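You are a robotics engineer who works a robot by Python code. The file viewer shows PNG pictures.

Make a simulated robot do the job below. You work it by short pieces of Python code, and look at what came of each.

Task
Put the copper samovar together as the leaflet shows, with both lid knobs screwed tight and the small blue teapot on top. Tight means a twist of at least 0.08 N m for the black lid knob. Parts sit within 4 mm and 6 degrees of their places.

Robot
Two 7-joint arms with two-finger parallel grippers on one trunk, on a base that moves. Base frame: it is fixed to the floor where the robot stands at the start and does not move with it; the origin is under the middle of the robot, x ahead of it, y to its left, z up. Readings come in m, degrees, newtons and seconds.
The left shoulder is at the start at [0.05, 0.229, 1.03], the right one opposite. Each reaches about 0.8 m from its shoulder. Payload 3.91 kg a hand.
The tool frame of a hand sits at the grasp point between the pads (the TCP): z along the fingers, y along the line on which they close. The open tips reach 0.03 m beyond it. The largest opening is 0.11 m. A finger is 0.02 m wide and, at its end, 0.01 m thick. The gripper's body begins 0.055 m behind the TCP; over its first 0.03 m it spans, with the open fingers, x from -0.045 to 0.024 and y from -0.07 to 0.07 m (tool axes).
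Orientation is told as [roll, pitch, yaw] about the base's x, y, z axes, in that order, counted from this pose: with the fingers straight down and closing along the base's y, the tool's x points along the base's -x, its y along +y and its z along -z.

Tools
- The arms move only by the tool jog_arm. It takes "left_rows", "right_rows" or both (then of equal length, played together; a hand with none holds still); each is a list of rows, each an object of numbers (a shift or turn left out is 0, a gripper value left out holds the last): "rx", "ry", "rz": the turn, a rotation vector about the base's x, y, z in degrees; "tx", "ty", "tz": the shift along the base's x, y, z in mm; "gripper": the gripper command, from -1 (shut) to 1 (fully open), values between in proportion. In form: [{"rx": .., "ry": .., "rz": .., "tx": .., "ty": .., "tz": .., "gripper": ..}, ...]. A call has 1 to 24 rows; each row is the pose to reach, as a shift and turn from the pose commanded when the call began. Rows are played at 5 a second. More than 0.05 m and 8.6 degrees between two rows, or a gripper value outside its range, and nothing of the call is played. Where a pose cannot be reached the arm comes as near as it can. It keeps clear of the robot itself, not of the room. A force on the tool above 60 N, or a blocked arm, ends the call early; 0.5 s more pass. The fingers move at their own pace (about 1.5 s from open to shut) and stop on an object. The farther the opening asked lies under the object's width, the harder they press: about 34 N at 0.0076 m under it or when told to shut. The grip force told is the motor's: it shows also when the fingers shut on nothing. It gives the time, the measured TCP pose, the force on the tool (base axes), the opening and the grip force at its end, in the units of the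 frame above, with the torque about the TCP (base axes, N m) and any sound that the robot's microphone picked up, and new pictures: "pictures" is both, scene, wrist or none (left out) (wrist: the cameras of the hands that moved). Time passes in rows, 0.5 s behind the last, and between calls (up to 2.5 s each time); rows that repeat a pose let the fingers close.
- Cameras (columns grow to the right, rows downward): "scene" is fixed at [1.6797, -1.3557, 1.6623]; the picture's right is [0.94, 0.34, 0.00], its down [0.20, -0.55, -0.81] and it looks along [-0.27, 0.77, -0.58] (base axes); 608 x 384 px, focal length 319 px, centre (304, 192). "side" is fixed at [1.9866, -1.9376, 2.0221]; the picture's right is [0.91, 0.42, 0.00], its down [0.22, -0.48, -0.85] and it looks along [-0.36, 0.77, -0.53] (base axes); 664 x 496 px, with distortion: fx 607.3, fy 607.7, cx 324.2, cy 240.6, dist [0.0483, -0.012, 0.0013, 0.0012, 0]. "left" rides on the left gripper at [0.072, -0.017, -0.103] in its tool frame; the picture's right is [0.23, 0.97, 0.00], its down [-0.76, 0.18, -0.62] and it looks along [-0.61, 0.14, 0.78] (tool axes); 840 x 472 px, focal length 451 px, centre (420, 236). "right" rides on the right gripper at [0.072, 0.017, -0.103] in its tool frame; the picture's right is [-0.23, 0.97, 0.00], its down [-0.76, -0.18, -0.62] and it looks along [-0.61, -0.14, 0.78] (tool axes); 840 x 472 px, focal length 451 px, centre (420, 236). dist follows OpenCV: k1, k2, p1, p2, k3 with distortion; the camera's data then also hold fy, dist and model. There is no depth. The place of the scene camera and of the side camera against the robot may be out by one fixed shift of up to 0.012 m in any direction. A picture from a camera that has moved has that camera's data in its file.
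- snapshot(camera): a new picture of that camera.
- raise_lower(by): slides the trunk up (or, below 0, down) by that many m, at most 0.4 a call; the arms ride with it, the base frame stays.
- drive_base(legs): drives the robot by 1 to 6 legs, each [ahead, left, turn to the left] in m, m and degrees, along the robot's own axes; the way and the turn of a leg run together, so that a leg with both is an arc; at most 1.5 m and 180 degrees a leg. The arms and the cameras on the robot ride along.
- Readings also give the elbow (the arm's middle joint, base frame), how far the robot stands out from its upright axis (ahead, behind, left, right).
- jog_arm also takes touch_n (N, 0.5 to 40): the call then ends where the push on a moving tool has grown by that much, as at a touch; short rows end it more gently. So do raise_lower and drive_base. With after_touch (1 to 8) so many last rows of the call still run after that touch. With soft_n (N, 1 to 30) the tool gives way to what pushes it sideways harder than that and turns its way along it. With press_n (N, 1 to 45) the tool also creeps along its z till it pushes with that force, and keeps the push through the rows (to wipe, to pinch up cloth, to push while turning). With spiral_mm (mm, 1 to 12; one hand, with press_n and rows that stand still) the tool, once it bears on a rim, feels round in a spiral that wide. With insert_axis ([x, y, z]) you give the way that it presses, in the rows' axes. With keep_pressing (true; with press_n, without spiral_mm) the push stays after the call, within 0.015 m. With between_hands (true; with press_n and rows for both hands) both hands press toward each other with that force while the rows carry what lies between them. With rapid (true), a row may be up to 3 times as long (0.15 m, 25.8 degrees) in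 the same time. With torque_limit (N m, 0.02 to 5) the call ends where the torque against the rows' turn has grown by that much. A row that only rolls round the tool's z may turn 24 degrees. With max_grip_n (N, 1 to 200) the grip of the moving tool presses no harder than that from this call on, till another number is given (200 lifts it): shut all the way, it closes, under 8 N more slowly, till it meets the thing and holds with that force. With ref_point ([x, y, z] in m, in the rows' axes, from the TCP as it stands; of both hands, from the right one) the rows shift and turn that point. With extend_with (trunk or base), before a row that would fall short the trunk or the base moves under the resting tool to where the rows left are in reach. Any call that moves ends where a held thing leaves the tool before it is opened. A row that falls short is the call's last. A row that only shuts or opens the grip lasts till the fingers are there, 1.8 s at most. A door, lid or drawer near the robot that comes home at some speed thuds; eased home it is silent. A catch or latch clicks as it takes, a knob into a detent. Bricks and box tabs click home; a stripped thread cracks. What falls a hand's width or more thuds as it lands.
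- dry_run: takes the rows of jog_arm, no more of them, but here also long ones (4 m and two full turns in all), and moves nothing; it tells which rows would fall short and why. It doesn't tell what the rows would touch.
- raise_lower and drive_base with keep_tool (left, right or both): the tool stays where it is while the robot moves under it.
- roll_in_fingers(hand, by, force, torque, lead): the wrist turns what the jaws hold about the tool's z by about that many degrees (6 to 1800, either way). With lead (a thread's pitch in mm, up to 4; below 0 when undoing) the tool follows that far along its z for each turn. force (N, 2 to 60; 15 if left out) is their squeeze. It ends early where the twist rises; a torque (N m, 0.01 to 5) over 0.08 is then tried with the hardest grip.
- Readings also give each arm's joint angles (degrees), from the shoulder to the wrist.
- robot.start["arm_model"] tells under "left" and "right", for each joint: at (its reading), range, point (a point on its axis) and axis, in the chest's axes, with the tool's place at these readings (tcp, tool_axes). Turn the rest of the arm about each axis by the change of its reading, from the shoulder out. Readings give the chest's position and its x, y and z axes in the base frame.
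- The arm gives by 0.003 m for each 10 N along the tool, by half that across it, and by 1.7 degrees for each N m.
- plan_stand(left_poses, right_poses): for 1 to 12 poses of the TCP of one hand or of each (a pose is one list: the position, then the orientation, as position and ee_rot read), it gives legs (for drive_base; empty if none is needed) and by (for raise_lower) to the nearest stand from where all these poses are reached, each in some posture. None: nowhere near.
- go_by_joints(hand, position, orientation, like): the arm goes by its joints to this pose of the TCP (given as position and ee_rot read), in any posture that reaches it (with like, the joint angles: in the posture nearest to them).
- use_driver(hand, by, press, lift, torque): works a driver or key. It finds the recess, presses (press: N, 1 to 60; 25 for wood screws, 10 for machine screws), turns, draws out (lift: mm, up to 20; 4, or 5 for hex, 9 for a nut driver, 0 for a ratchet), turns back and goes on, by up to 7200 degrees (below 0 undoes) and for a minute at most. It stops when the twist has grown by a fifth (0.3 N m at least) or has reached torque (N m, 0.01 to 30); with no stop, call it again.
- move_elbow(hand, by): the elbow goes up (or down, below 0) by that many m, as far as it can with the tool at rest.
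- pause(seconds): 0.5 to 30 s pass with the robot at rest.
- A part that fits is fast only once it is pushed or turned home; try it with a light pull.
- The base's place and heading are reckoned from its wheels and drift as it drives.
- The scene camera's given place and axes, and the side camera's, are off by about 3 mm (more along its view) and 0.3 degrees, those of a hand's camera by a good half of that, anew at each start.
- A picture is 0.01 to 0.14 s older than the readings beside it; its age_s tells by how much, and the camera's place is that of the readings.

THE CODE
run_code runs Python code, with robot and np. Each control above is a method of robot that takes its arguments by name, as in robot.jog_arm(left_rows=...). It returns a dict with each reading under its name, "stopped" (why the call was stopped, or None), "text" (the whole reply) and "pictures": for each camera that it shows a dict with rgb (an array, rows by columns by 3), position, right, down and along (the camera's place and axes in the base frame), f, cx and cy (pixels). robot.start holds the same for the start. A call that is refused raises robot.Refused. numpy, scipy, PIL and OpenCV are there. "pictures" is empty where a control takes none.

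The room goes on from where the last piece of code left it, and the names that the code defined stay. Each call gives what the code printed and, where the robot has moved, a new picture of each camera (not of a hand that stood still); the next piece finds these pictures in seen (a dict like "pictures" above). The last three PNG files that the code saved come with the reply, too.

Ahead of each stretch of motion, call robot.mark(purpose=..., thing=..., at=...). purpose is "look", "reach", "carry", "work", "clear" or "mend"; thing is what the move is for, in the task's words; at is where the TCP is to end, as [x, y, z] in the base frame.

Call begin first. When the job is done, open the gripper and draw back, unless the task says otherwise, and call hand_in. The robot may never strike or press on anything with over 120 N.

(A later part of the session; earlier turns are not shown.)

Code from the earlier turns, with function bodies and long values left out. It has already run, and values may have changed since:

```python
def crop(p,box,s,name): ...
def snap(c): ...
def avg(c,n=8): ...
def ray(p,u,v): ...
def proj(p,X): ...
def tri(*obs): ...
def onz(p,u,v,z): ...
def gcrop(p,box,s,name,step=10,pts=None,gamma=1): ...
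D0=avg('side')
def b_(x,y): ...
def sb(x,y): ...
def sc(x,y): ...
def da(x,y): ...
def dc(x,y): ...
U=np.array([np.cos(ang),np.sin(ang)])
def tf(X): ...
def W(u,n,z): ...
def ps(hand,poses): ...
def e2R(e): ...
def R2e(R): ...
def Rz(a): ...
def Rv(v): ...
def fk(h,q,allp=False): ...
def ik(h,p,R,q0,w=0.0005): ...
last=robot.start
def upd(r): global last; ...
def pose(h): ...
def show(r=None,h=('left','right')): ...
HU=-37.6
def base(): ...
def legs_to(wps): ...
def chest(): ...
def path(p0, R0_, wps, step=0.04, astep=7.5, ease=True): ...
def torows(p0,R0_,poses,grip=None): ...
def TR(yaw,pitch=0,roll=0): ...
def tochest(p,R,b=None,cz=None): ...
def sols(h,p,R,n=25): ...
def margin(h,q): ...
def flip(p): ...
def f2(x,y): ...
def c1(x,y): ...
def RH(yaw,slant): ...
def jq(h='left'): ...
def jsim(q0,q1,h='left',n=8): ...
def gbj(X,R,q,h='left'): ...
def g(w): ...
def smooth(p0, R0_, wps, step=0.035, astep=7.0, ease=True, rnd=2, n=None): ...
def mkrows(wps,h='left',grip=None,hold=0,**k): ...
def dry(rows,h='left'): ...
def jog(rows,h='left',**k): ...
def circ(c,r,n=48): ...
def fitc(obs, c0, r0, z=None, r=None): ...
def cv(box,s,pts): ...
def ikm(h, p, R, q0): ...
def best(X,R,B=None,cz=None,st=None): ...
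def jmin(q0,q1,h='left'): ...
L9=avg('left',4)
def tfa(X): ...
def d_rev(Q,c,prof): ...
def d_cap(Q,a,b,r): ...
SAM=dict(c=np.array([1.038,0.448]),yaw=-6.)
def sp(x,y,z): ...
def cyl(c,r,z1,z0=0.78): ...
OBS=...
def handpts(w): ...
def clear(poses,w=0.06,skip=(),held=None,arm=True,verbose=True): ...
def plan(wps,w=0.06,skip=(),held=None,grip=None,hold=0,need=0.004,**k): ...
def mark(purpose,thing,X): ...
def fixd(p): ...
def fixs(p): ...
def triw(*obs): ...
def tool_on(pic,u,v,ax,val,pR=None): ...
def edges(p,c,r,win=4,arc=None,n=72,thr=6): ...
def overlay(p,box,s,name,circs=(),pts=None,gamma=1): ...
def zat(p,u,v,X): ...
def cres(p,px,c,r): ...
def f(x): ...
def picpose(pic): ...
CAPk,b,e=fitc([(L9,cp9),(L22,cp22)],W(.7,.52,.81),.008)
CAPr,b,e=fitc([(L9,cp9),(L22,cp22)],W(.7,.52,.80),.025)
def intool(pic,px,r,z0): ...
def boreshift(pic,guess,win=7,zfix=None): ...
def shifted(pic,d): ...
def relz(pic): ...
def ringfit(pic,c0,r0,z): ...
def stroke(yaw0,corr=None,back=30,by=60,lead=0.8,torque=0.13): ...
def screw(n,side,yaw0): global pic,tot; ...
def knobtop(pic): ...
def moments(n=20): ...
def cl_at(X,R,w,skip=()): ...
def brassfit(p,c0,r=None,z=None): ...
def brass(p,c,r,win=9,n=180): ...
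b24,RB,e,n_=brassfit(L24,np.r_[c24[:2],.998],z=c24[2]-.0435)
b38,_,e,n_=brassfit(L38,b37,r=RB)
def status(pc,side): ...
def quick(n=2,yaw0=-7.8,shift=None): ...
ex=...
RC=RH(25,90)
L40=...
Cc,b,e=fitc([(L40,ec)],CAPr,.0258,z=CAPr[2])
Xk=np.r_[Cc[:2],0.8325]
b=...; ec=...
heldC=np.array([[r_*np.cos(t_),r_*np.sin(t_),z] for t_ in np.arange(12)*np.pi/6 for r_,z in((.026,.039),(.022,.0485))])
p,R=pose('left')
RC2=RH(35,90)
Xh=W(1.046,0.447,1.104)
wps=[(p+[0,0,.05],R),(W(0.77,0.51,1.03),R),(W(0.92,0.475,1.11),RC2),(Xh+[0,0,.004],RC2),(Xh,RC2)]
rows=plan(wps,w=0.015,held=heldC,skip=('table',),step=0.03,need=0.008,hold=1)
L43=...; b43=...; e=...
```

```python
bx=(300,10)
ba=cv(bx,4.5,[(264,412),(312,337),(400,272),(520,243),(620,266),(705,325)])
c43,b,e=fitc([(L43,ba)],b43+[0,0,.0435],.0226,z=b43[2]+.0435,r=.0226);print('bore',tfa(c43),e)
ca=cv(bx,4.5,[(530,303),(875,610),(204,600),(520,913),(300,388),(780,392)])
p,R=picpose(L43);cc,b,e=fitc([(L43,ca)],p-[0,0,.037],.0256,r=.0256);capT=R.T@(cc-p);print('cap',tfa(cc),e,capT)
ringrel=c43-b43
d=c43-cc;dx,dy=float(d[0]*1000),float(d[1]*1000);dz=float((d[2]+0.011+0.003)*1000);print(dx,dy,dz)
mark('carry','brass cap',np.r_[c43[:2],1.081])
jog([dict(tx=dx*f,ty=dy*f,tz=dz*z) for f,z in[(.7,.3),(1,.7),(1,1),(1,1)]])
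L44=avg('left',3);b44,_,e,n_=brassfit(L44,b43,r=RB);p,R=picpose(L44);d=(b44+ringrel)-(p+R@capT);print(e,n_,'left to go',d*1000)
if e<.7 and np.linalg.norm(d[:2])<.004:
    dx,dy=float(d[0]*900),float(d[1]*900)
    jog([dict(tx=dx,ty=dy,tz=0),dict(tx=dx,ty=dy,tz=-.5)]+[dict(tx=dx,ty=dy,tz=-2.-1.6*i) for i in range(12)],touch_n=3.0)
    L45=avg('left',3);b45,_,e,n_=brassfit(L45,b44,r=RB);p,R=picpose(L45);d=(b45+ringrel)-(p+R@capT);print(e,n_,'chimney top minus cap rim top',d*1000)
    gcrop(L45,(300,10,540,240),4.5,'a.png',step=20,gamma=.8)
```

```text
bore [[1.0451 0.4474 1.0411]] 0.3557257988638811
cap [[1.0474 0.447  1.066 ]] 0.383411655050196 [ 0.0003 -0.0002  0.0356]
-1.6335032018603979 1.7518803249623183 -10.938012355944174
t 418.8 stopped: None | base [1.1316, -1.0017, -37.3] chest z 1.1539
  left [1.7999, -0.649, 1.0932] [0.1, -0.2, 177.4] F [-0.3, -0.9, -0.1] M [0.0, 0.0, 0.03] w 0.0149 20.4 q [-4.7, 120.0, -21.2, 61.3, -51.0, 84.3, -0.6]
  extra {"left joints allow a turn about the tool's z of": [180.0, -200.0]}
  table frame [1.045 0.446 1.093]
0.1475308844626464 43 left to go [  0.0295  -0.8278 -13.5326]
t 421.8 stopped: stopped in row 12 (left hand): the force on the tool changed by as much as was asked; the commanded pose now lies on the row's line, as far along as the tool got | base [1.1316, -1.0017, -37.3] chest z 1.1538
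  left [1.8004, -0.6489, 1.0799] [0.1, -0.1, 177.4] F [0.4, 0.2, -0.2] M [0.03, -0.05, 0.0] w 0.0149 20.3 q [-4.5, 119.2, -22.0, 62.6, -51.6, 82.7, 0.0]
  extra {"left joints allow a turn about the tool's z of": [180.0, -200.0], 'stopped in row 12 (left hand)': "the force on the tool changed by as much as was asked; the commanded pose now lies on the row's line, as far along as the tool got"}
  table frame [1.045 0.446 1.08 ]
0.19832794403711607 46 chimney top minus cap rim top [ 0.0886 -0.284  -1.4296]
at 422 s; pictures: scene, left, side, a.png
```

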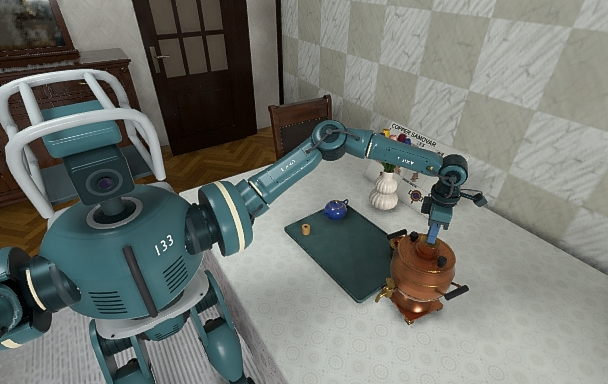

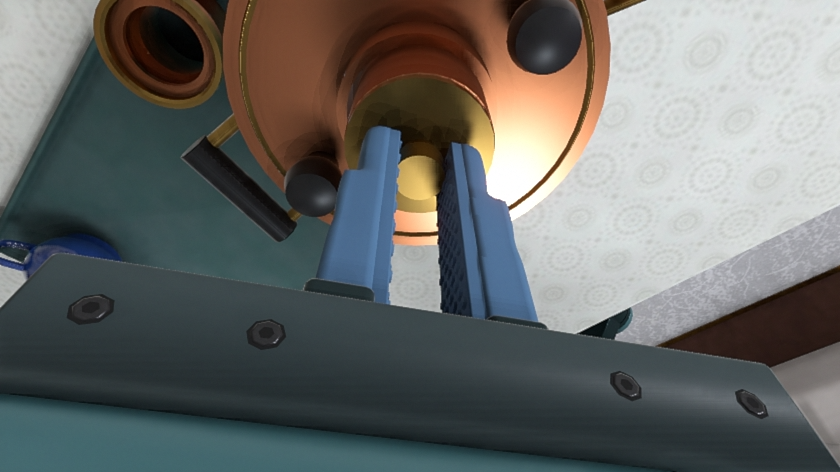

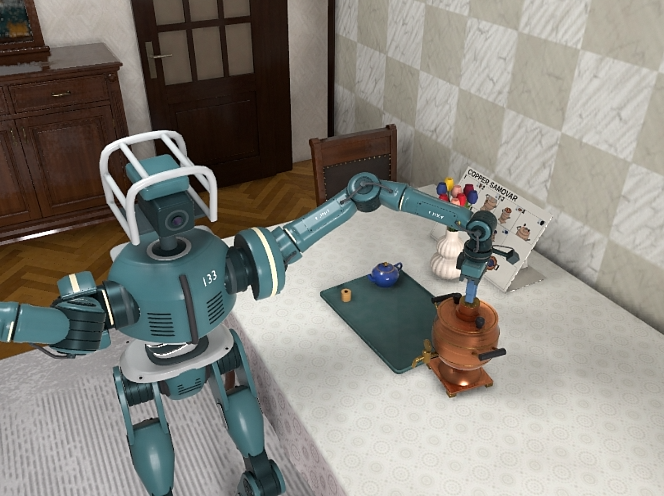

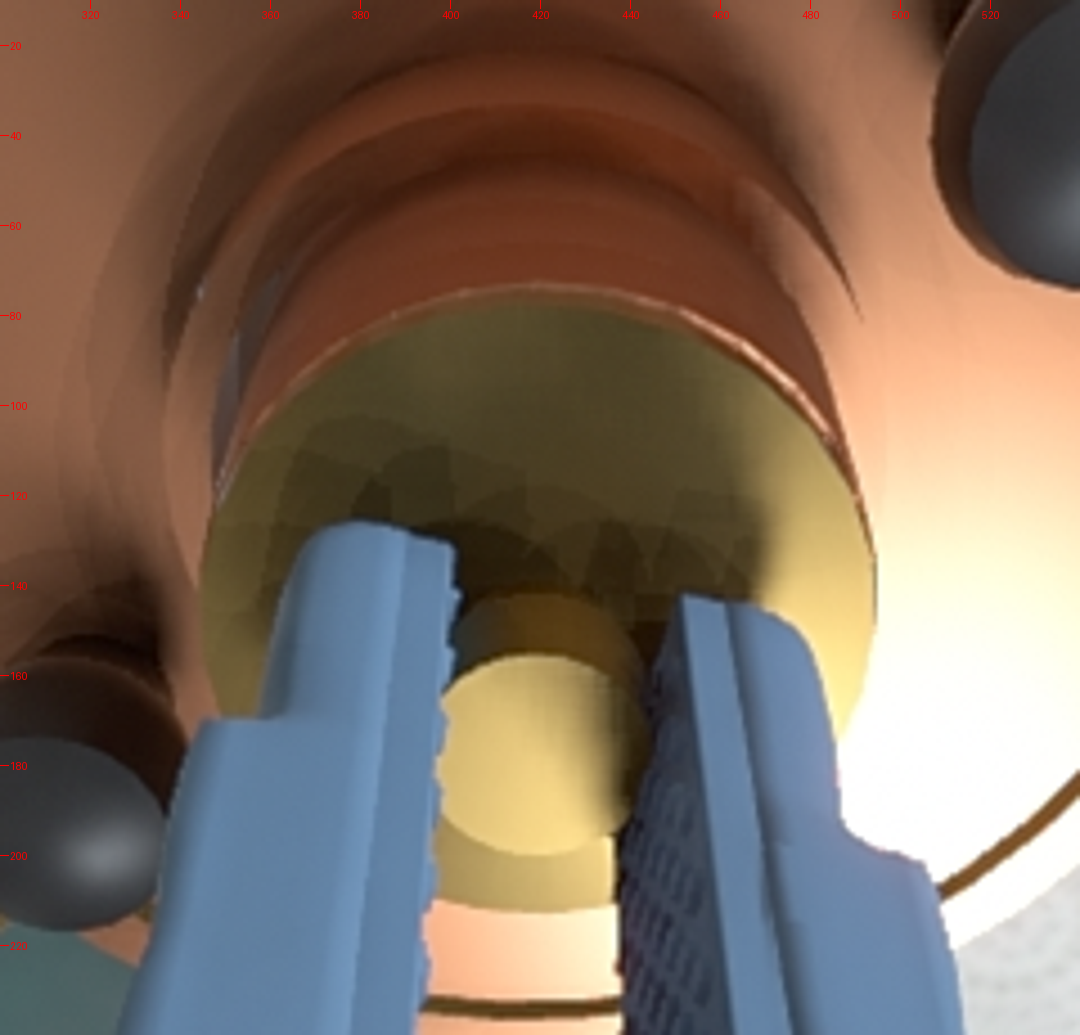

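```python
gcrop(L9,(600,0,790,135),6,'a.png',step=20,gamma=.7)
gcrop(L45,(80,0,320,250),4.2,'b.png',step=20,gamma=.7)
gcrop(D0,(436,298,478,342),22,'c.png',step=5,gamma=.8)
```

```text
at 422 s; pictures: a.png, b.png, c.png
```

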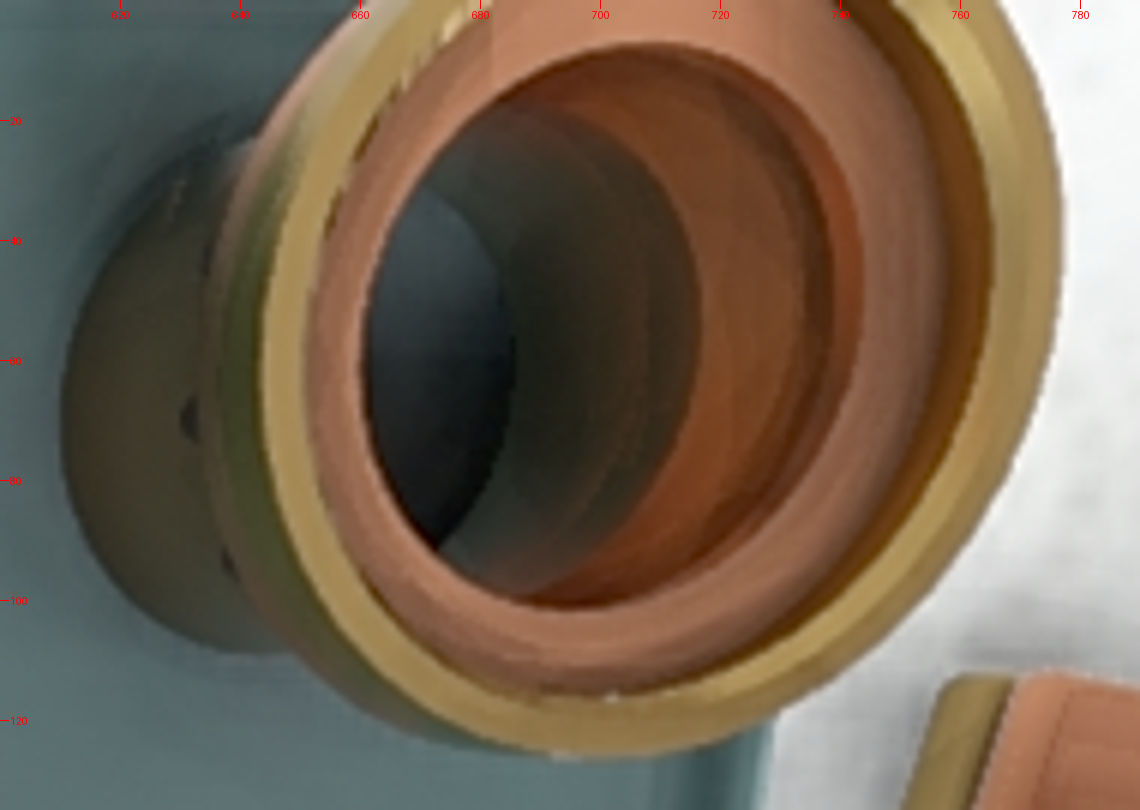

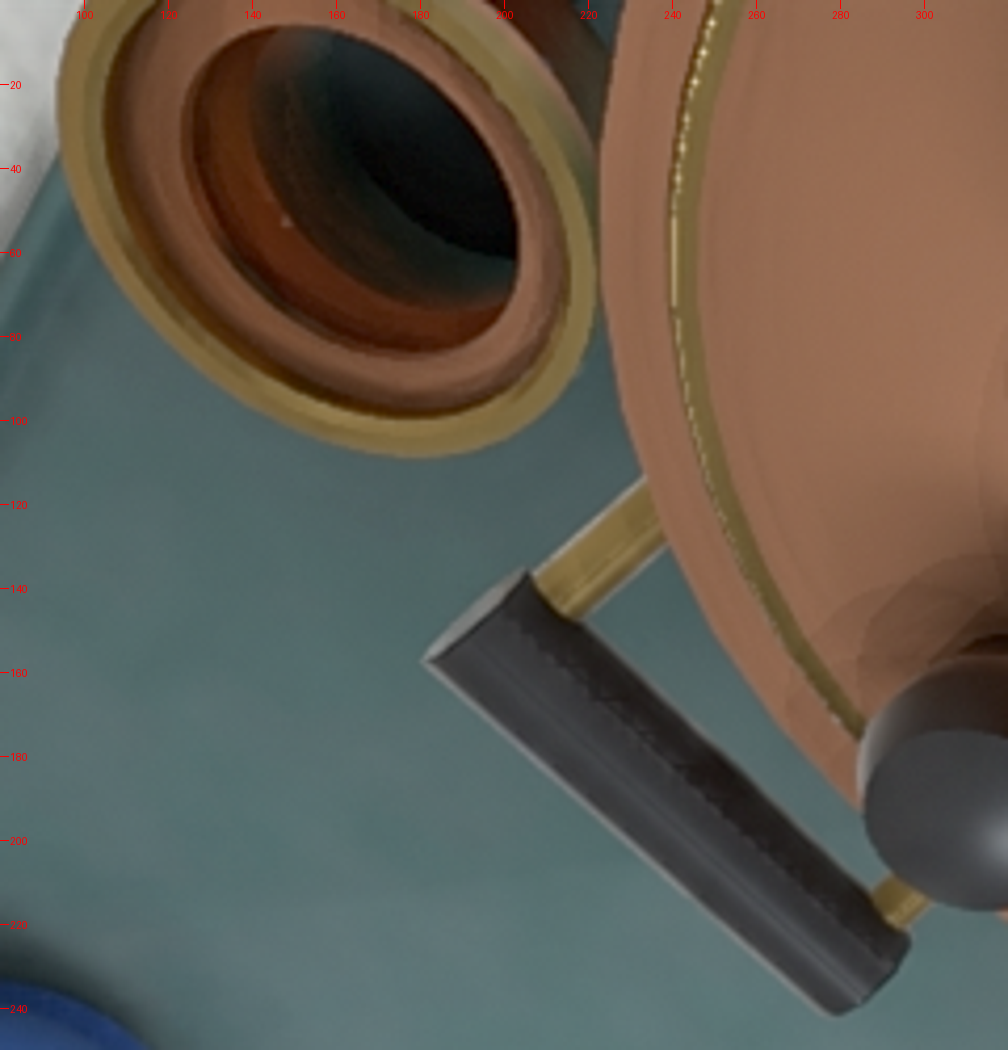

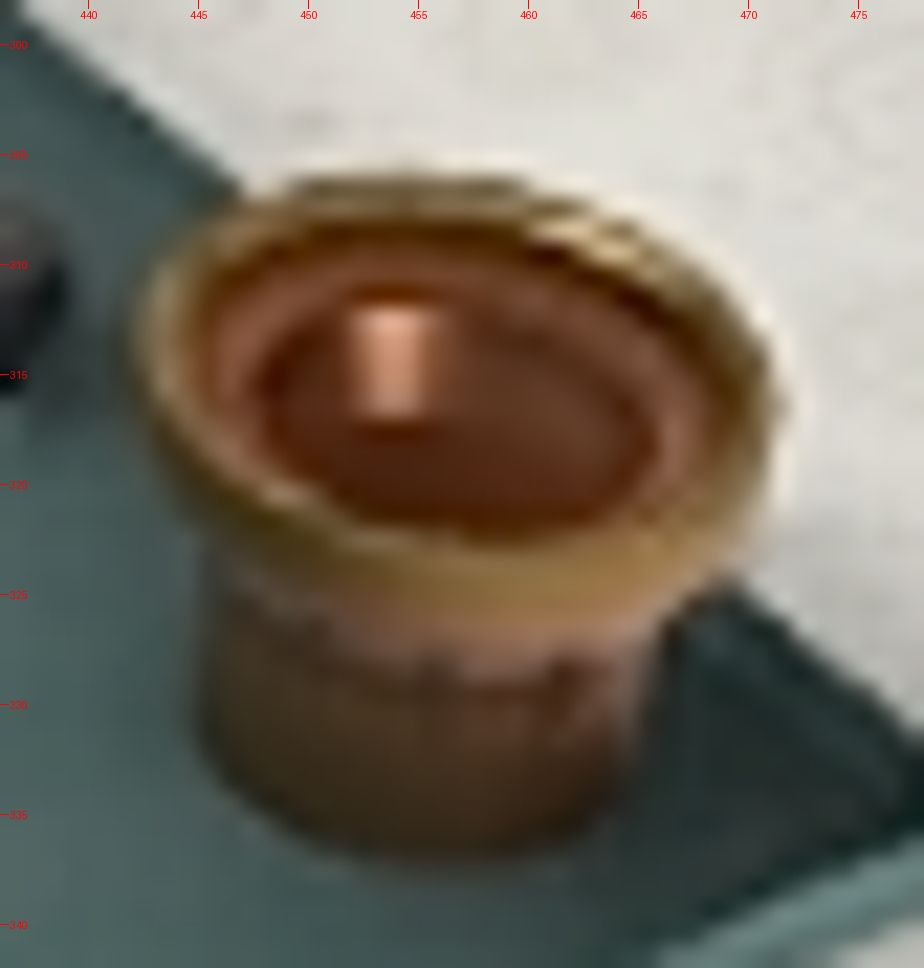

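```python
b9=(600,0);b45=(80,0)
hole9=cv(b9,6,[(362,375),(655,41),(863,280),(575,609),(470,125),(790,110),(780,505),(420,535)]);hole45=cv(b45,4.2,[(182,135),(295,25),(520,235),(415,353),(430,85),(250,275)])
HO,hor,e=fitc([(L9,hole9),(L45,hole45)],W(.891,.553,.84),.028);print('hole',tfa(HO),hor,e)
out9=cv(b9,6,[(263,400),(1064,240),(600,757),(930,590),(340,140),(350,650)]);out45=cv(b45,4.2,[(58,100),(420,457),(598,270),(180,355),(540,415)])
CRo,cro,e=fitc([(L9,out9),(L45,out45)],HO+[0,0,.008],.044);print('ring top',tfa(CRo),cro,e)
a,b,e=fitc([(L9,cv(b9,6,[(61,410),(110,250),(130,590),(250,653)]))],HO,.034,z=.785);print('foot outer',tfa(a),b,e)
a,b,e=fitc([(L9,cv(b9,6,[(514,360),(490,255),(490,480),(445,545),(430,195)])),(L45,cv(b45,4.2,[(355,150),(420,220),(515,260)]))],HO,.03,z=.785);print('foot inner',tfa(a),b,e)
a,b,e=fitc([(L9,cv(b9,6,[(219,380),(240,230),(260,580),(370,705)]))],HO,.044,r=cro);print('ring bottom',tfa(a),b,e)
h1=onz(L45,80+478/4.2,615/4.2,.971);h2=onz(L45,80+872/4.2,975/4.2,.971);print('handle',tfa(h1),tfa(h2),np.degrees(np.arctan2(*(h1-h2)[[1,0]]))-HU-90, 'model',sp(-.122,.04,.971))
SAM.update(c=np.array([1.045,0.4472]))
OBS['body']=lambda Q:d_rev(Q,SAM['c'],[(.09,.78),(.09,.805),(.05,.83),(.04,.86),(.078,.90),(.091,.93),(.091,.965),(.08,.99),(.08,.999),(.0315,1.0),(.0315,1.0155),(.026,1.016),(.026,1.044),(.008,1.05),(.008,1.061)])
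G=np.r_[CRo[:2],CRo[2]-.004]
for yaw in (-30,-10,10,30,50,70,90,110,130):
  for sl in (90,80,100):
    R=RH(yaw,sl);X=G-R[:,2]*.014
    print(yaw,sl,[cl_at(X+[0,0,dz],R,.108,('table','crown')) for dz in (0,.025,.05,.08)])
```

```text
hole [[0.8894 0.5514 0.8406]] 0.02730044170935857 1.3647695079689184
ring top [[0.8889 0.5518 0.849 ]] 0.042790777595584216 1.6119191120283662
foot outer [[0.8904 0.5521 0.785 ]] 0.03165513541184475 0.15535948062974184
foot inner [[0.8898 0.5512 0.785 ]] 0.027491054027423304 0.6835403173336633
ring bottom [[0.888  0.5504 0.8427]] 0.042790777595584216 0.1895689340089385
handle [[0.9326 0.4984 0.971 ]] [[0.9234 0.431  0.971 ]] -7.789358466248643 model [0.9299 0.5038 0.971 ]
-30 90 [(0.002, 'body'), (0.003, 'body'), (0.013, 'body'), (0.028, 'body')]
-30 80 [(0.012, 'handles'), (0.018, 'handles'), (0.032, 'handles'), (0.046, 'handles')]
-30 100 [(-0.019, 'body'), (-0.014, 'body'), (-0.008, 'body'), (0.007, 'body')]
-10 90 [(0.013, 'handles'), (0.016, 'body'), (0.017, 'handles'), (0.025, 'handles')]
-10 80 [(0.029, 'body'), (0.03, 'handles'), (0.028, 'handles'), (0.036, 'handles')]
-10 100 [(-0.005, 'handles'), (-0.0, 'handles'), (0.003, 'handles'), (0.013, 'handles')]
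10 90 [(0.003, 'handles'), (0.003, 'handles'), (-0.002, 'handles'), (0.01, 'handles')]
10 80 [(0.015, 'handles'), (0.011, 'handles'), (0.006, 'handles'), (0.014, 'handles')]
10 100 [(0.005, 'handles'), (0.005, 'handles'), (0.002, 'handles'), (0.002, 'handles')]
30 90 [(0.004, 'handles'), (0.004, 'handles'), (0.003, 'handles'), (0.004, 'handles')]
30 80 [(0.001, 'handles'), (0.001, 'handles'), (-0.003, 'handles'), (0.002, 'handles')]
30 100 [(0.004, 'handles'), (0.003, 'handles'), (-0.002, 'handles'), (0.004, 'handles')]
50 90 [(0.003, 'handles'), (0.003, 'handles'), (-0.001, 'handles'), (0.003, 'handles')]
50 80 [(0.007, 'handles'), (0.001, 'handles'), (0.001, 'handles'), (0.001, 'handles')]
50 100 [(-0.003, 'handles'), (-0.003, 'handles'), (-0.004, 'handles'), (0.003, 'handles')]
70 90 [(0.004, 'handles'), (0.004, 'handles'), (-0.0, 'handles'), (0.015, 'handles')]
70 80 [(0.002, 'handles'), (-0.0, 'handles'), (0.0, 'handles'), (0.006, 'handles')]
70 100 [(0.001, 'handles'), (-0.002, 'handles'), (-0.007, 'handles'), (0.02, 'handles')]
90 90 [(0.005, 'handles'), (0.005, 'handles'), (0.001, 'handles'), (0.015, 'handles')]
90 80 [(-0.005, 'handles'), (-0.004, 'handles'), (-0.003, 'handles'), (0.006, 'handles')]
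90 100 [(0.017, 'handles'), (0.012, 'handles'), (0.008, 'handles'), (0.025, 'handles')]
110 90 [(0.01, 'handles'), (0.01, 'handles'), (0.008, 'handles'), (0.019, 'handles')]
110 80 [(-0.007, 'handles'), (-0.005, 'handles'), (-0.004, 'handles'), (0.006, 'handles')]
110 100 [(0.027, 'handles'), (0.023, 'handles'), (0.019, 'handles'), (0.032, 'handles')]
130 90 [(0.011, 'handles'), (0.013, 'handles'), (0.011, 'handles'), (0.02, 'handles')]
130 80 [(-0.005, 'handles'), (-0.005, 'handles'), (-0.004, 'handles'), (0.007, 'handles')]
130 100 [(0.03, 'handles'), (0.026, 'handles'), (0.022, 'handles'), (0.034, 'handles')]
at 422 s; pictures: none, as the robot has not moved
```

```python
OBS['crown']=lambda Q:d_rev(Q,np.array([.8895,.5517]),[(.032,.78),(.032,.83),(.043,.84),(.043,.849)])
mark('clear','brass cap',pose('left')[0]+[0,0,.035])
jog([dict(gripper=g(0.035))])
p,R=pose('left');RCr=RH(-10,80);G=W(.8895,.5517,.846);Xg=G-RCr[:,2]*.014;Xh=Xg+[0,0,.05]+np.r_[-U*.004,0]
wps=[(p+[0,0,.032],R),(W(0.96,0.51,1.10),RH(12,86)),(W(0.875,0.555,1.04),RCr),(Xh+[0,0,.04],RCr),(Xh,RCr)]
rows=plan(wps,w=0.108,step=0.027,need=0.004)
if rows:
    for i,r_ in enumerate(rows): r_['gripper']=g(0.035) if i<2 else 1.0
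    mark('reach','crown',Xg);jog(rows);L46=avg('left',4)
    overlay(L46,(250,0,600,290),3.3,'a.png',[(W(.8895,.5517,.849),.0428),(W(.8895,.5517,.8406),.0273)],gamma=.8)
```

```text
t 422.3 stopped: None | base [1.1316, -1.0017, -37.3] chest z 1.1539
  left [1.8004, -0.6489, 1.0798] [0.1, -0.1, 177.4] F [0.0, 0.2, -0.1] M [0.03, 0.01, 0.0] w 0.0349 0.0 q [-4.5, 119.2, -22.0, 62.6, -51.6, 82.7, 0.0]
  extra {'left_mean force': [-0.09, -0.08, -0.09], 'right_mean force': [-0.16, -0.09, -0.39], "left joints allow a turn about the tool's z of": [180.0, -200.0]}
  table frame [1.045 0.446 1.08 ]
clearance {'body': (0.018, 4), 'handles': (0.031, 16), 'crown': (0.032, 16), 'knobL': (0.038, 1), 'knobR': (0.039, 1)} q end [ 44. 103. -87.  46. -41.  67. -79.]
16 rows: every row is in reach
t 425.9 stopped: None | base [1.1316, -1.0017, -37.3] chest z 1.1539
  left [1.7373, -0.4673, 0.9089] [0.1, 10.0, 132.4] F [0.1, 0.0, -0.5] M [0.01, -0.01, -0.06] w 0.1099 0.0 q [46.1, 103.4, -87.7, 46.0, -42.3, 67.2, -78.4]
  extra {"left joints allow a turn about the tool's z of": [90.0, -260.0]}
  table frame [0.884 0.552 0.909]
at 426 s; pictures: scene, left, side, a.png
```

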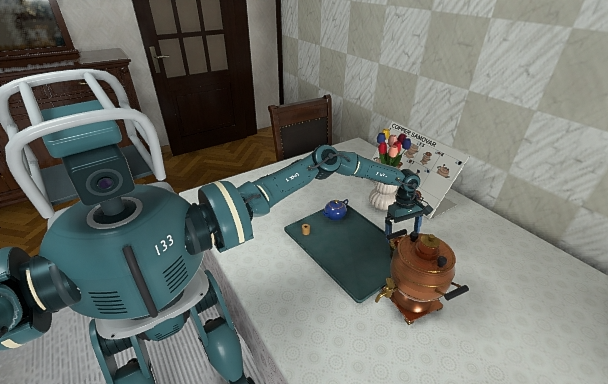

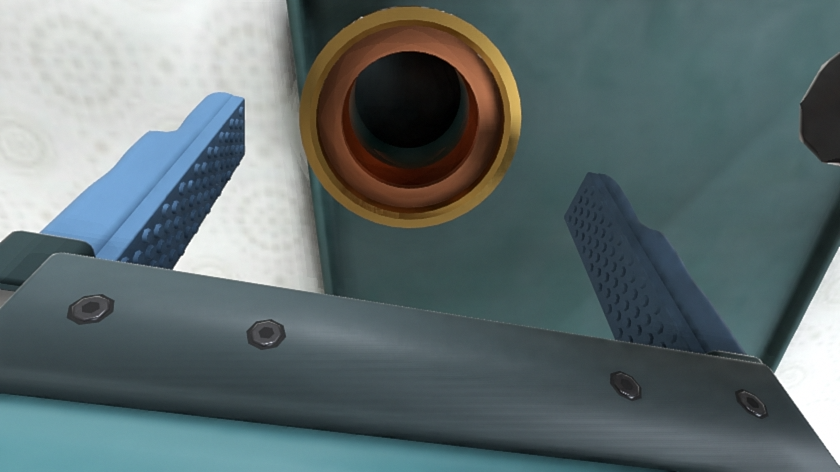

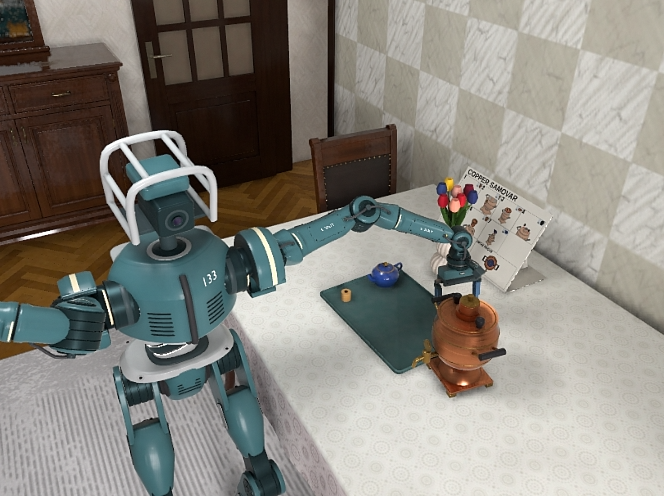

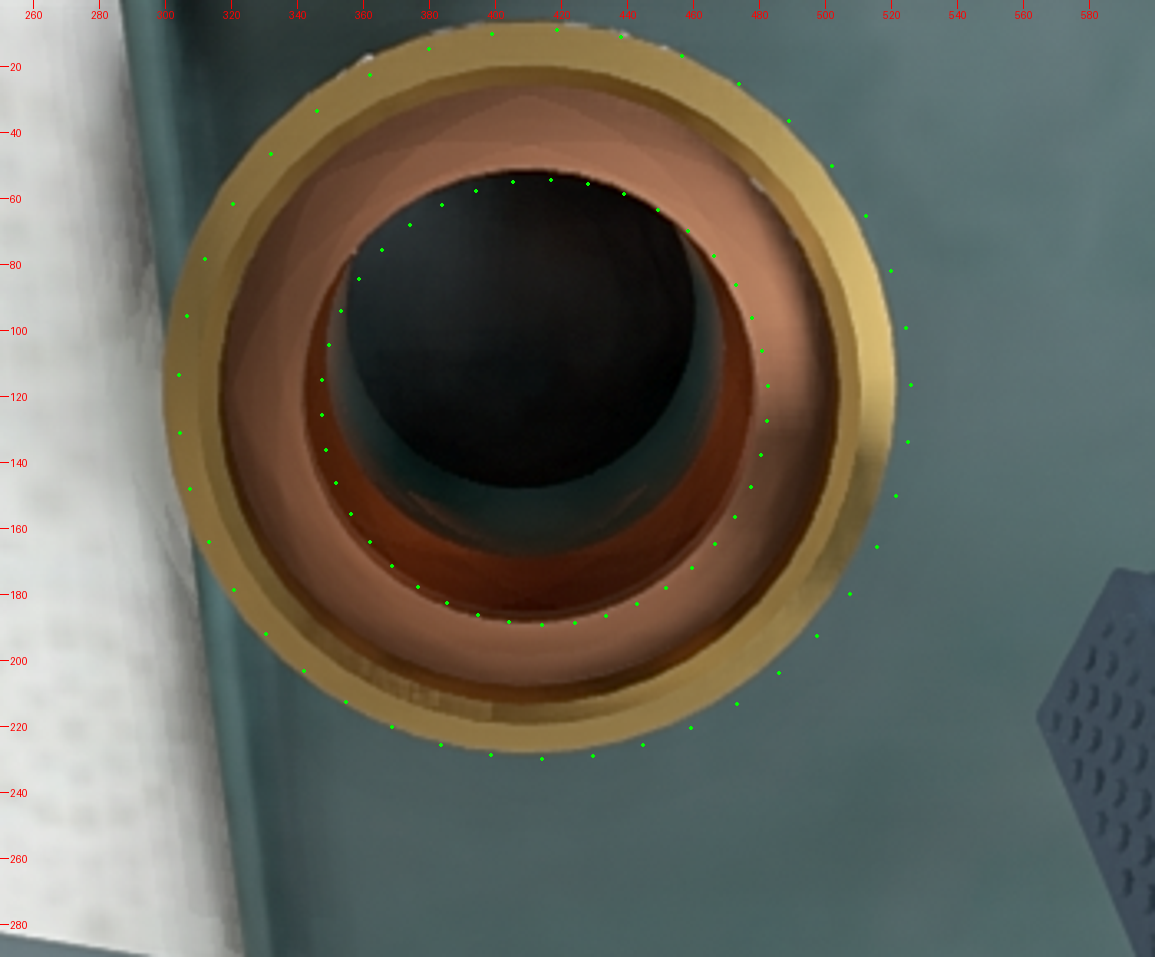

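```python
def cfit(pic,c,r,wins=(8,3),arc=None,**k):
    for w in wins:
        ec=edges(pic,c,r,win=w,arc=arc,n=90);c,b,e=fitc([(pic,ec)],c,r,**k)
    return c,b,e
c,b,e=cfit(L46,W(.8895,.5517,.849),.0428,z=.849);print(tfa(c),b,e);CR2=c;cro=b
h,hb,e=cfit(L46,W(.8895,.5517,.8406),.0273,z=.8406);print(tfa(h),hb,e)
G=CR2-[0,0,.003];Xg=G-RCr[:,2]*.014
rows=plan([(Xg+[0,0,.018],RCr),(Xg,RCr)],w=0.108,skip=('crown',),step=0.013,hold=1)
if rows:
    mark('reach','crown',Xg);jog(rows);L47=avg('left',3);p,R=picpose(L47)
    c,b,e=cfit(L47,CR2,cro,wins=(10,3),arc=lambda a:a[1]<270,z=.849);t=R.T@(c-[0,0,.003]-p);print(t,b,e)
    if e<.9 and np.linalg.norm(t[:2])<.006:
        d=R@np.array([t[0],t[1],0])*800;rw=dict(tx=float(d[0]),ty=float(d[1]))
        jog([dict(rw,gripper=g(0.1)),dict(rw,gripper=g(0.1)),dict(rw,gripper=g(0.076)),dict(rw,gripper=g(0.076)),dict(rw,gripper=g(0.076))]);L48=avg('left',3);pCr,RCrg=pose('left')
```

```text
[[0.8903 0.5536 0.849 ]] 0.042691964804699216 0.32753662071926043
[[0.8901 0.5537 0.8406]] 0.02766191453740167 0.4909514653211383
clearance {'body': (0.03, 6), 'handles': (0.03, 1)} q end [ 46.  97. -97.  40. -34.  63. -83.]
7 rows: every row is in reach
t 427.4 stopped: None | base [1.1316, -1.0017, -37.3] chest z 1.1539
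  left [1.7407, -0.4674, 0.8606] [0.1, 10.0, 132.4] F [-0.3, 0.3, -0.2] M [-0.01, -0.02, -0.01] w 0.1099 0.1 q [46.2, 97.0, -97.0, 40.4, -33.5, 62.8, -83.2]
  extra {"left joints allow a turn about the tool's z of": [90.0, -260.0]}
  table frame [0.887 0.554 0.861]
[0.0023 0.0001 0.0134] 0.04249154259329642 1.0169822831122457
at 427 s; pictures: scene, left, side
```

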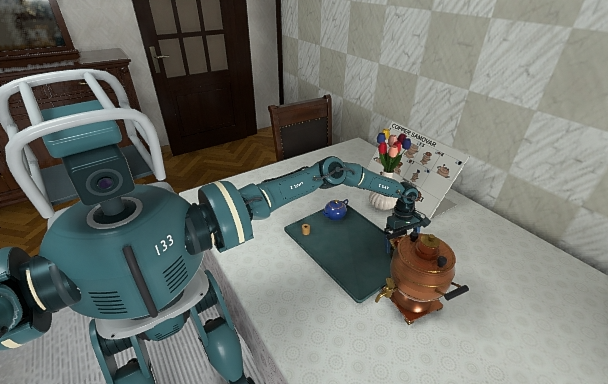

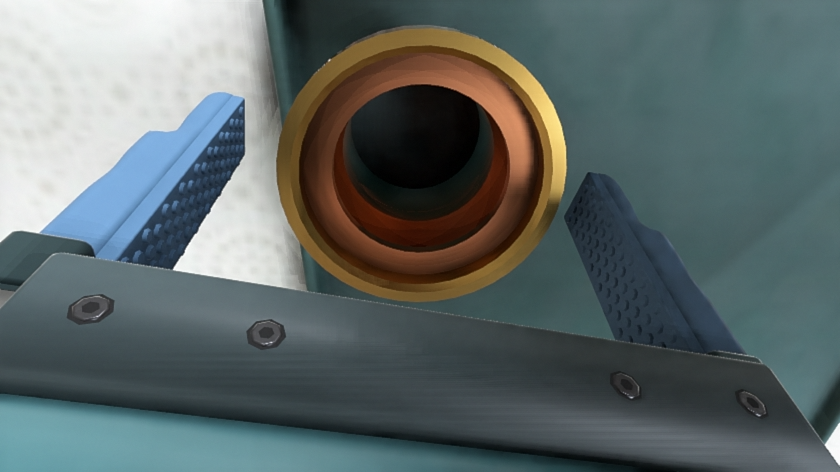

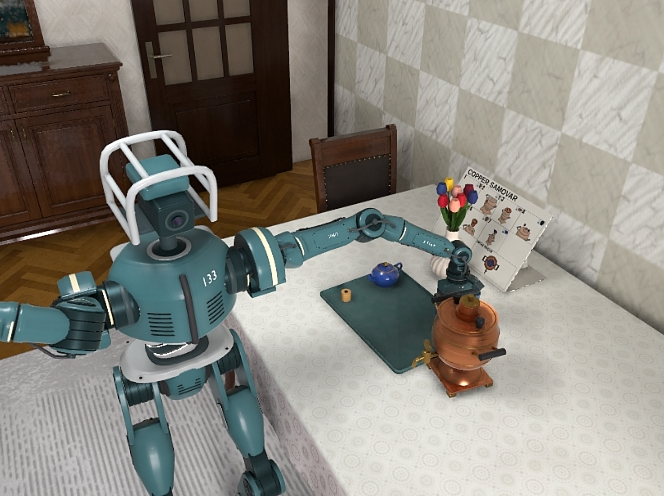

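```python
p,R=pose('left');d=R@np.array([.0015,0,0])*1000;rw=dict(tx=float(d[0]),ty=float(d[1]))
mark('reach','crown',p)
jog([dict(rw,gripper=g(0.1)),dict(rw,gripper=g(0.076)),dict(rw,gripper=g(0.076)),dict(rw,gripper=g(0.076))]);L48=avg('left',3);pCr,RCrg=pose('left')
p,R=picpose(L48);h,hb,e=cfit(L48,np.r_[CR2[:2],.8406],.0276,wins=(10,3),r=.0276);print('hole',tfa(h),e);holeT=R.T@(h-p);upT=R.T@np.array([0,0,1.]);print(holeT,upT)
OBS.pop('crown')
ex=np.cross(upT,[0,1,0]);ex/=np.linalg.norm(ex);ey=np.cross(upT,ex)
heldCr=np.array([holeT+upT*z+r_*(np.cos(t_)*ex+np.sin(t_)*ey) for t_ in np.arange(16)*np.pi/8 for r_,z in((.043,.008),(.043,0),(.032,-.025),(.032,-.0556))]+[holeT-upT*.0556])
p,R=pose('left');Xh=W(1.045,0.447,1.0)-R@holeT;Xh[2]=1.150
wps=[(p+[0,0,.025],R),(W(0.858,0.556,0.97),R),(W(0.865,0.54,1.09),R),(W(0.95,0.49,1.152),R),(Xh,R)]
if 0.08<last['left_grip_width']<0.089:
  rows=plan(wps,w=0.086,held=heldCr,skip=('table',),step=0.028,need=0.006,hold=1)
  if rows:
    mark('carry','crown',np.r_[Xh[:2],1.091]);jog(rows);L49=avg('left',4)
    gcrop(L49,(240,0,600,310),3.2,'a.png',step=20,gamma=.7)
```

```text
t 428.7 stopped: None | base [1.1316, -1.0017, -37.3] chest z 1.1538
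  left [1.7423, -0.4688, 0.8594] [0.1, 10.0, 132.3] F [-0.1, -0.1, 0.0] M [-0.02, 0.03, 0.01] w 0.0843 28.3 q [46.2, 96.8, -96.7, 40.1, -33.7, 62.9, -83.1]
  extra {'left_mean force': [-0.15, -0.2, 0.21], 'right_mean force': [0.28, 0.48, -0.05], "left joints allow a turn about the tool's z of": [90.0, -260.0]}
  table frame [0.889 0.554 0.859]
Traceback (most recent call last):
  File "code98", line 5, in <module>
    p,R=picpose(L48);h,hb,e=cfit(L48,np.r_[CR2[:2],.8406],.0276,wins=(10,3),r=.0276);print('hole',tfa(h),e);holeT=R.T@(h-p);upT=R.T@np.array([0,0,1.]);print(holeT,upT)
                            ~~~~^^^^^^^^^^^^^^^^^^^^^^^^^^^^^^^^^^^^^^^^^^^^^^^^^^^^
TypeError: cfit() got multiple values for argument 'r'
at 429 s; pictures: scene, left, side
```

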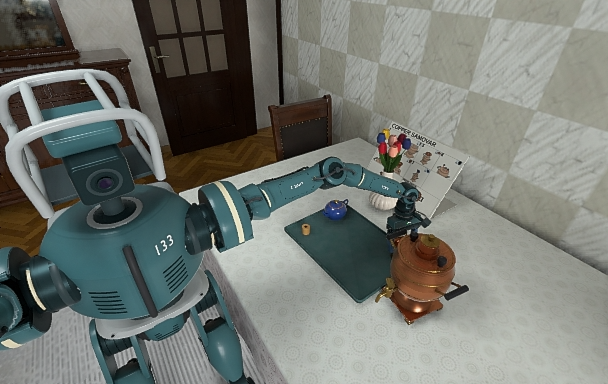

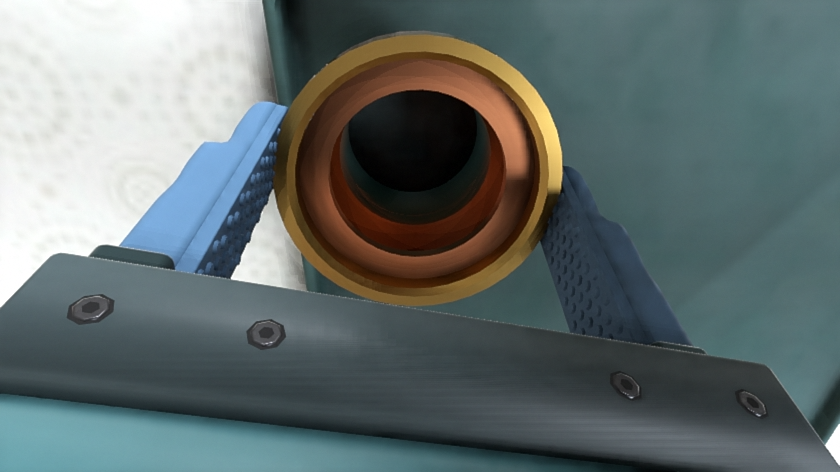

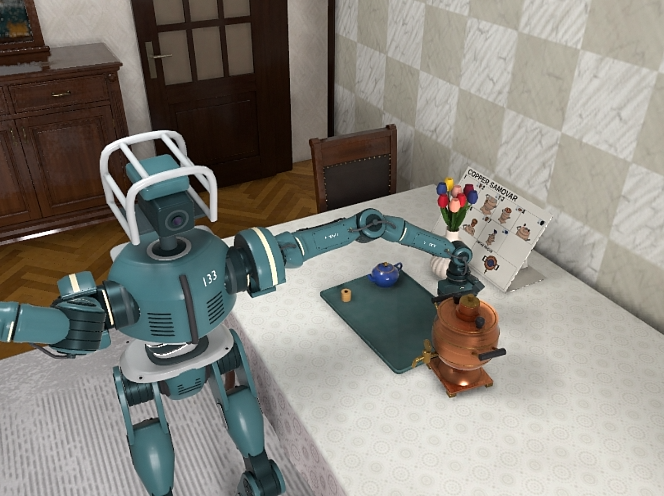

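```python
import inspect
print(pose('left'))
print(OBS.keys())
print(SAM)
print(ringrel, RB)
print(b43 if 'b43' in globals() else None, b44 if 'b44' in globals() else None)
print(pCr, RCrg)
print({k:v for k,v in last.items() if k not in ('pictures',)}.get('text'))
```

```text
(array([ 1.7423, -0.4688,  0.8594]), array([[ 0.6628, -0.7398,  0.1156],
       [-0.7284, -0.6728, -0.1296],
       [ 0.1736,  0.0017, -0.9848]]))
dict_keys(['table', 'body', 'handles', 'tap', 'crown', 'pot', 'vase', 'leaflet', 'holder', 'keyin', 'knobL', 'knobR'])
{'c': array([1.045 , 0.4472]), 'yaw': -7.6}
[ 0.0009 -0.0013  0.0435] 0.07143473640471236
[ 1.8001 -0.6469  0.9976] [ 1.8008 -0.647   0.9989]
[ 1.7423 -0.4688  0.8594] [[ 0.6628 -0.7398  0.1156]
 [-0.7284 -0.6728 -0.1296]
 [ 0.1736  0.0017 -0.9848]]
time_s: 428.7
left_position: [1.7423, -0.4688, 0.8594]
left_ee_rot: [0.1, 10.0, 132.3]
left_force: [-0.1, -0.1, 0.0]
left_mean force: [-0.15, -0.2, 0.21]
left_moment: [-0.02, 0.03, 0.01]
left_grip_width: 0.0843
left_grasp_force: 28.3
left_joint angles: [46.2, 96.8, -96.7, 40.1, -33.7, 62.9, -83.1]
left_elbow: [1.4902, -0.596, 1.1665]
right_position: [1.0502, -1.5754, 1.254]
right_ee_rot: [0.0, 0.0, -37.3]
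right_force: [1.1, -0.3, 0.2]
right_mean force: [0.28, 0.48, -0.05]
right_moment: [0.03, 0.0, 0.0]
right_grip_width: 0.11
right_grasp_force: 0.0
right_joint angles: [120.1, -2.2, 64.9, 89.0, 57.5, 113.1, 79.5]
right_elbow: [1.2418, -1.3816, 1.3169]
left joints allow a turn about the tool's z of: [90.0, -260.0]
trunk travel left (down, up): [-0.374, 0.129]
robot x, y, heading: [1.1316, -1.0017, -37.3]
stands out: [0.38, 0.295, 0.857, 0.575]
chest position: [1.1326, -1.0031, 1.1538]
chest axes: [[0.7952, -0.6064, 0.0], [0.6064, 0.7952, -0.0001], [0.0001, 0.0001, 1.0]]
at 429 s; pictures: none, as the robot has not moved
```

```python
from PIL import Image
L49=avg('left',6)
Image.fromarray(np.clip(L49['rgb'],0,255).astype(np.uint8)).save('L49.png')
s=avg('side',6)
im=Image.fromarray(np.clip(s['rgb'],0,255).astype(np.uint8))
im.save('side49.png')
c=proj(fixd(s) if callable(fixd) else s, W(0.85,0.5,0.95))
print(c)
c=np.array(c).ravel()
im.crop((int(c[0]-130),int(c[1]-110),int(c[0]+130),int(c[1]+90))).resize((1040,800),Image.LANCZOS).save('side49c.png')
print(L49.keys())
import dis
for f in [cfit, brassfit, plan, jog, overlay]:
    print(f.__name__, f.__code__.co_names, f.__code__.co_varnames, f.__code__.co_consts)
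```

```text
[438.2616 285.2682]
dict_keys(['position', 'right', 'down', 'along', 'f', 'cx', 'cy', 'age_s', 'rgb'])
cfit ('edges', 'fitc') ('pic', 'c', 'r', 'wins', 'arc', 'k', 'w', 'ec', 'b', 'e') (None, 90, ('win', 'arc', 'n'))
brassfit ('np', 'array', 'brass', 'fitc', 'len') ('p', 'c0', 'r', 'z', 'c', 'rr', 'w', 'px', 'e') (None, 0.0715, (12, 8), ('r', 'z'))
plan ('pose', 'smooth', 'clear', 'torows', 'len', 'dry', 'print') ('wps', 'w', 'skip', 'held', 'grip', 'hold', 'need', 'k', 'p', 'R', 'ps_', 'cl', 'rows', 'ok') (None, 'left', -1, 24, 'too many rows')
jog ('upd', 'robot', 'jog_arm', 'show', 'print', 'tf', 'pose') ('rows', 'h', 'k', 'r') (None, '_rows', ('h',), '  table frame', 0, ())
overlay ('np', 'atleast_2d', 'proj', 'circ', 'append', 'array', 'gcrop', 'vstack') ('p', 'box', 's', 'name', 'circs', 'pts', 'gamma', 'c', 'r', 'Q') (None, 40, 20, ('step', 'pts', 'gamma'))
at 429 s; pictures: L49.png, side49.png, side49c.png
```

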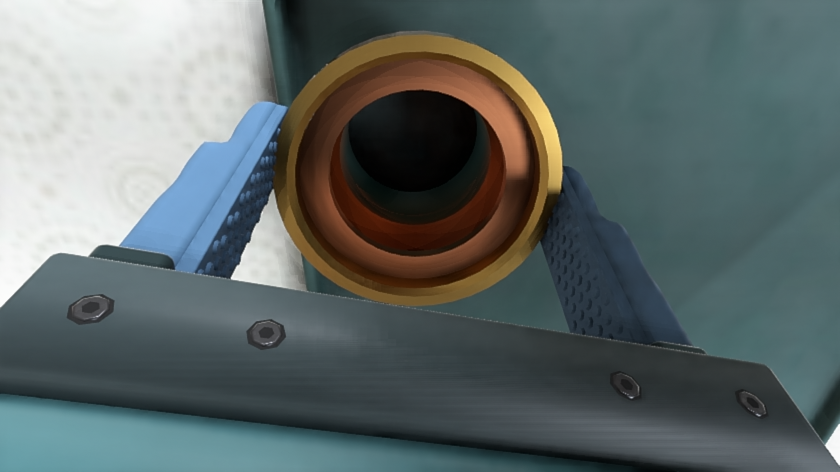

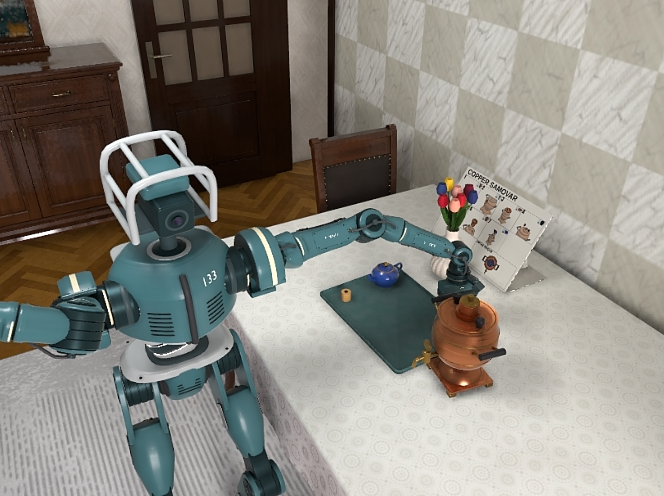

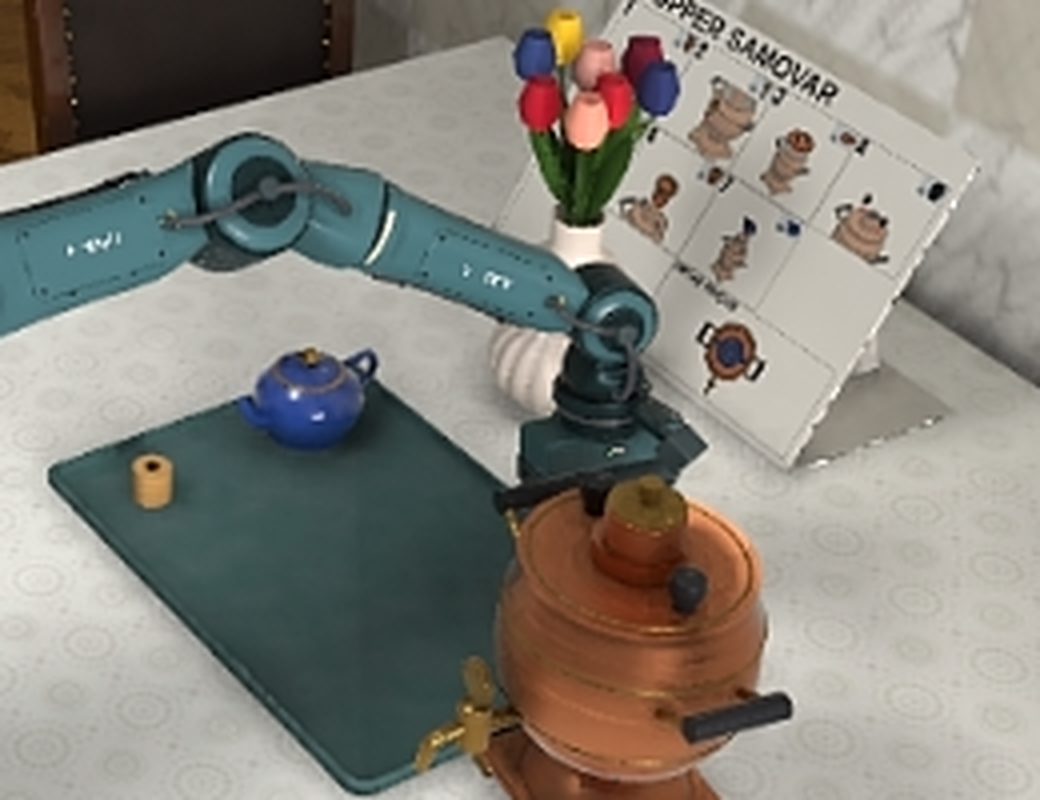

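```python
def cfit2(pic,c,r0,wins=(8,3),arc=None,z=None,rfix=None):
    c=np.array(c,float); r=r0
    for w in wins:
        ec=edges(pic,c,r,win=w,arc=arc,n=90)
        out=fitc([(pic,ec)],c,r,z=z,r=rfix)
        c,r=out[0],out[1]
    return out
pCr,RCrg=pose('left')
c0=onz(L49,418,172,0.785+0.0556)
print(tf(c0))
ec=edges(L49,c0,0.0273,win=8,n=90)
print(type(ec),np.shape(ec))
o=fitc([(L49,ec)],c0,0.0273,z=None,r=0.0273)
print(o)
```

```text
[0.895 0.554 0.841]
<class 'list'> (61, 2)
(array([ 1.7448, -0.4707,  0.8426]), 0.0273, np.float64(0.8607804148082109))
at 429 s; pictures: none, as the robot has not moved
```

```python
h=cfit2(L49,o[0],0.0273,wins=(4,3),rfix=0.0273)
print('hole',h,tfa(h[0]))
ct=np.array([h[0][0],h[0][1],0.785+0.064])
rg=cfit2(L49,ct,0.0427,wins=(8,3),rfix=0.0427)
print('ring',rg,tfa(rg[0]))
cb=np.array([h[0][0],h[0][1],0.785])
bt=cfit2(L49,cb,0.0273,wins=(6,3),rfix=0.0273)
print('foot',bt,tfa(bt[0]))
overlay(L49,(240,10,600,330),3,'ov.png',circs=[(h[0],0.0273),(rg[0],0.0427),(cb,0.0273)],gamma=0.6)
print('TCP',tfa(pCr), 'cam', tfa(L49['position']))
```

```text
hole (array([ 1.7448, -0.4708,  0.8427]), 0.0273, np.float64(0.42118979485779234)) [[0.8923 0.5537 0.8427]]
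ring (array([ 1.7443, -0.4704,  0.849 ]), 0.0427, np.float64(0.883305292525306)) [[0.8917 0.5536 0.849 ]]
foot (array([ 1.7441, -0.4705,  0.7854]), 0.0273, np.float64(1.1771180158562689)) [[0.8916 0.5535 0.7854]]
TCP [[0.8891 0.5537 0.8594]] cam [[0.9442 0.5613 0.9729]]
at 429 s; pictures: ov.png
```

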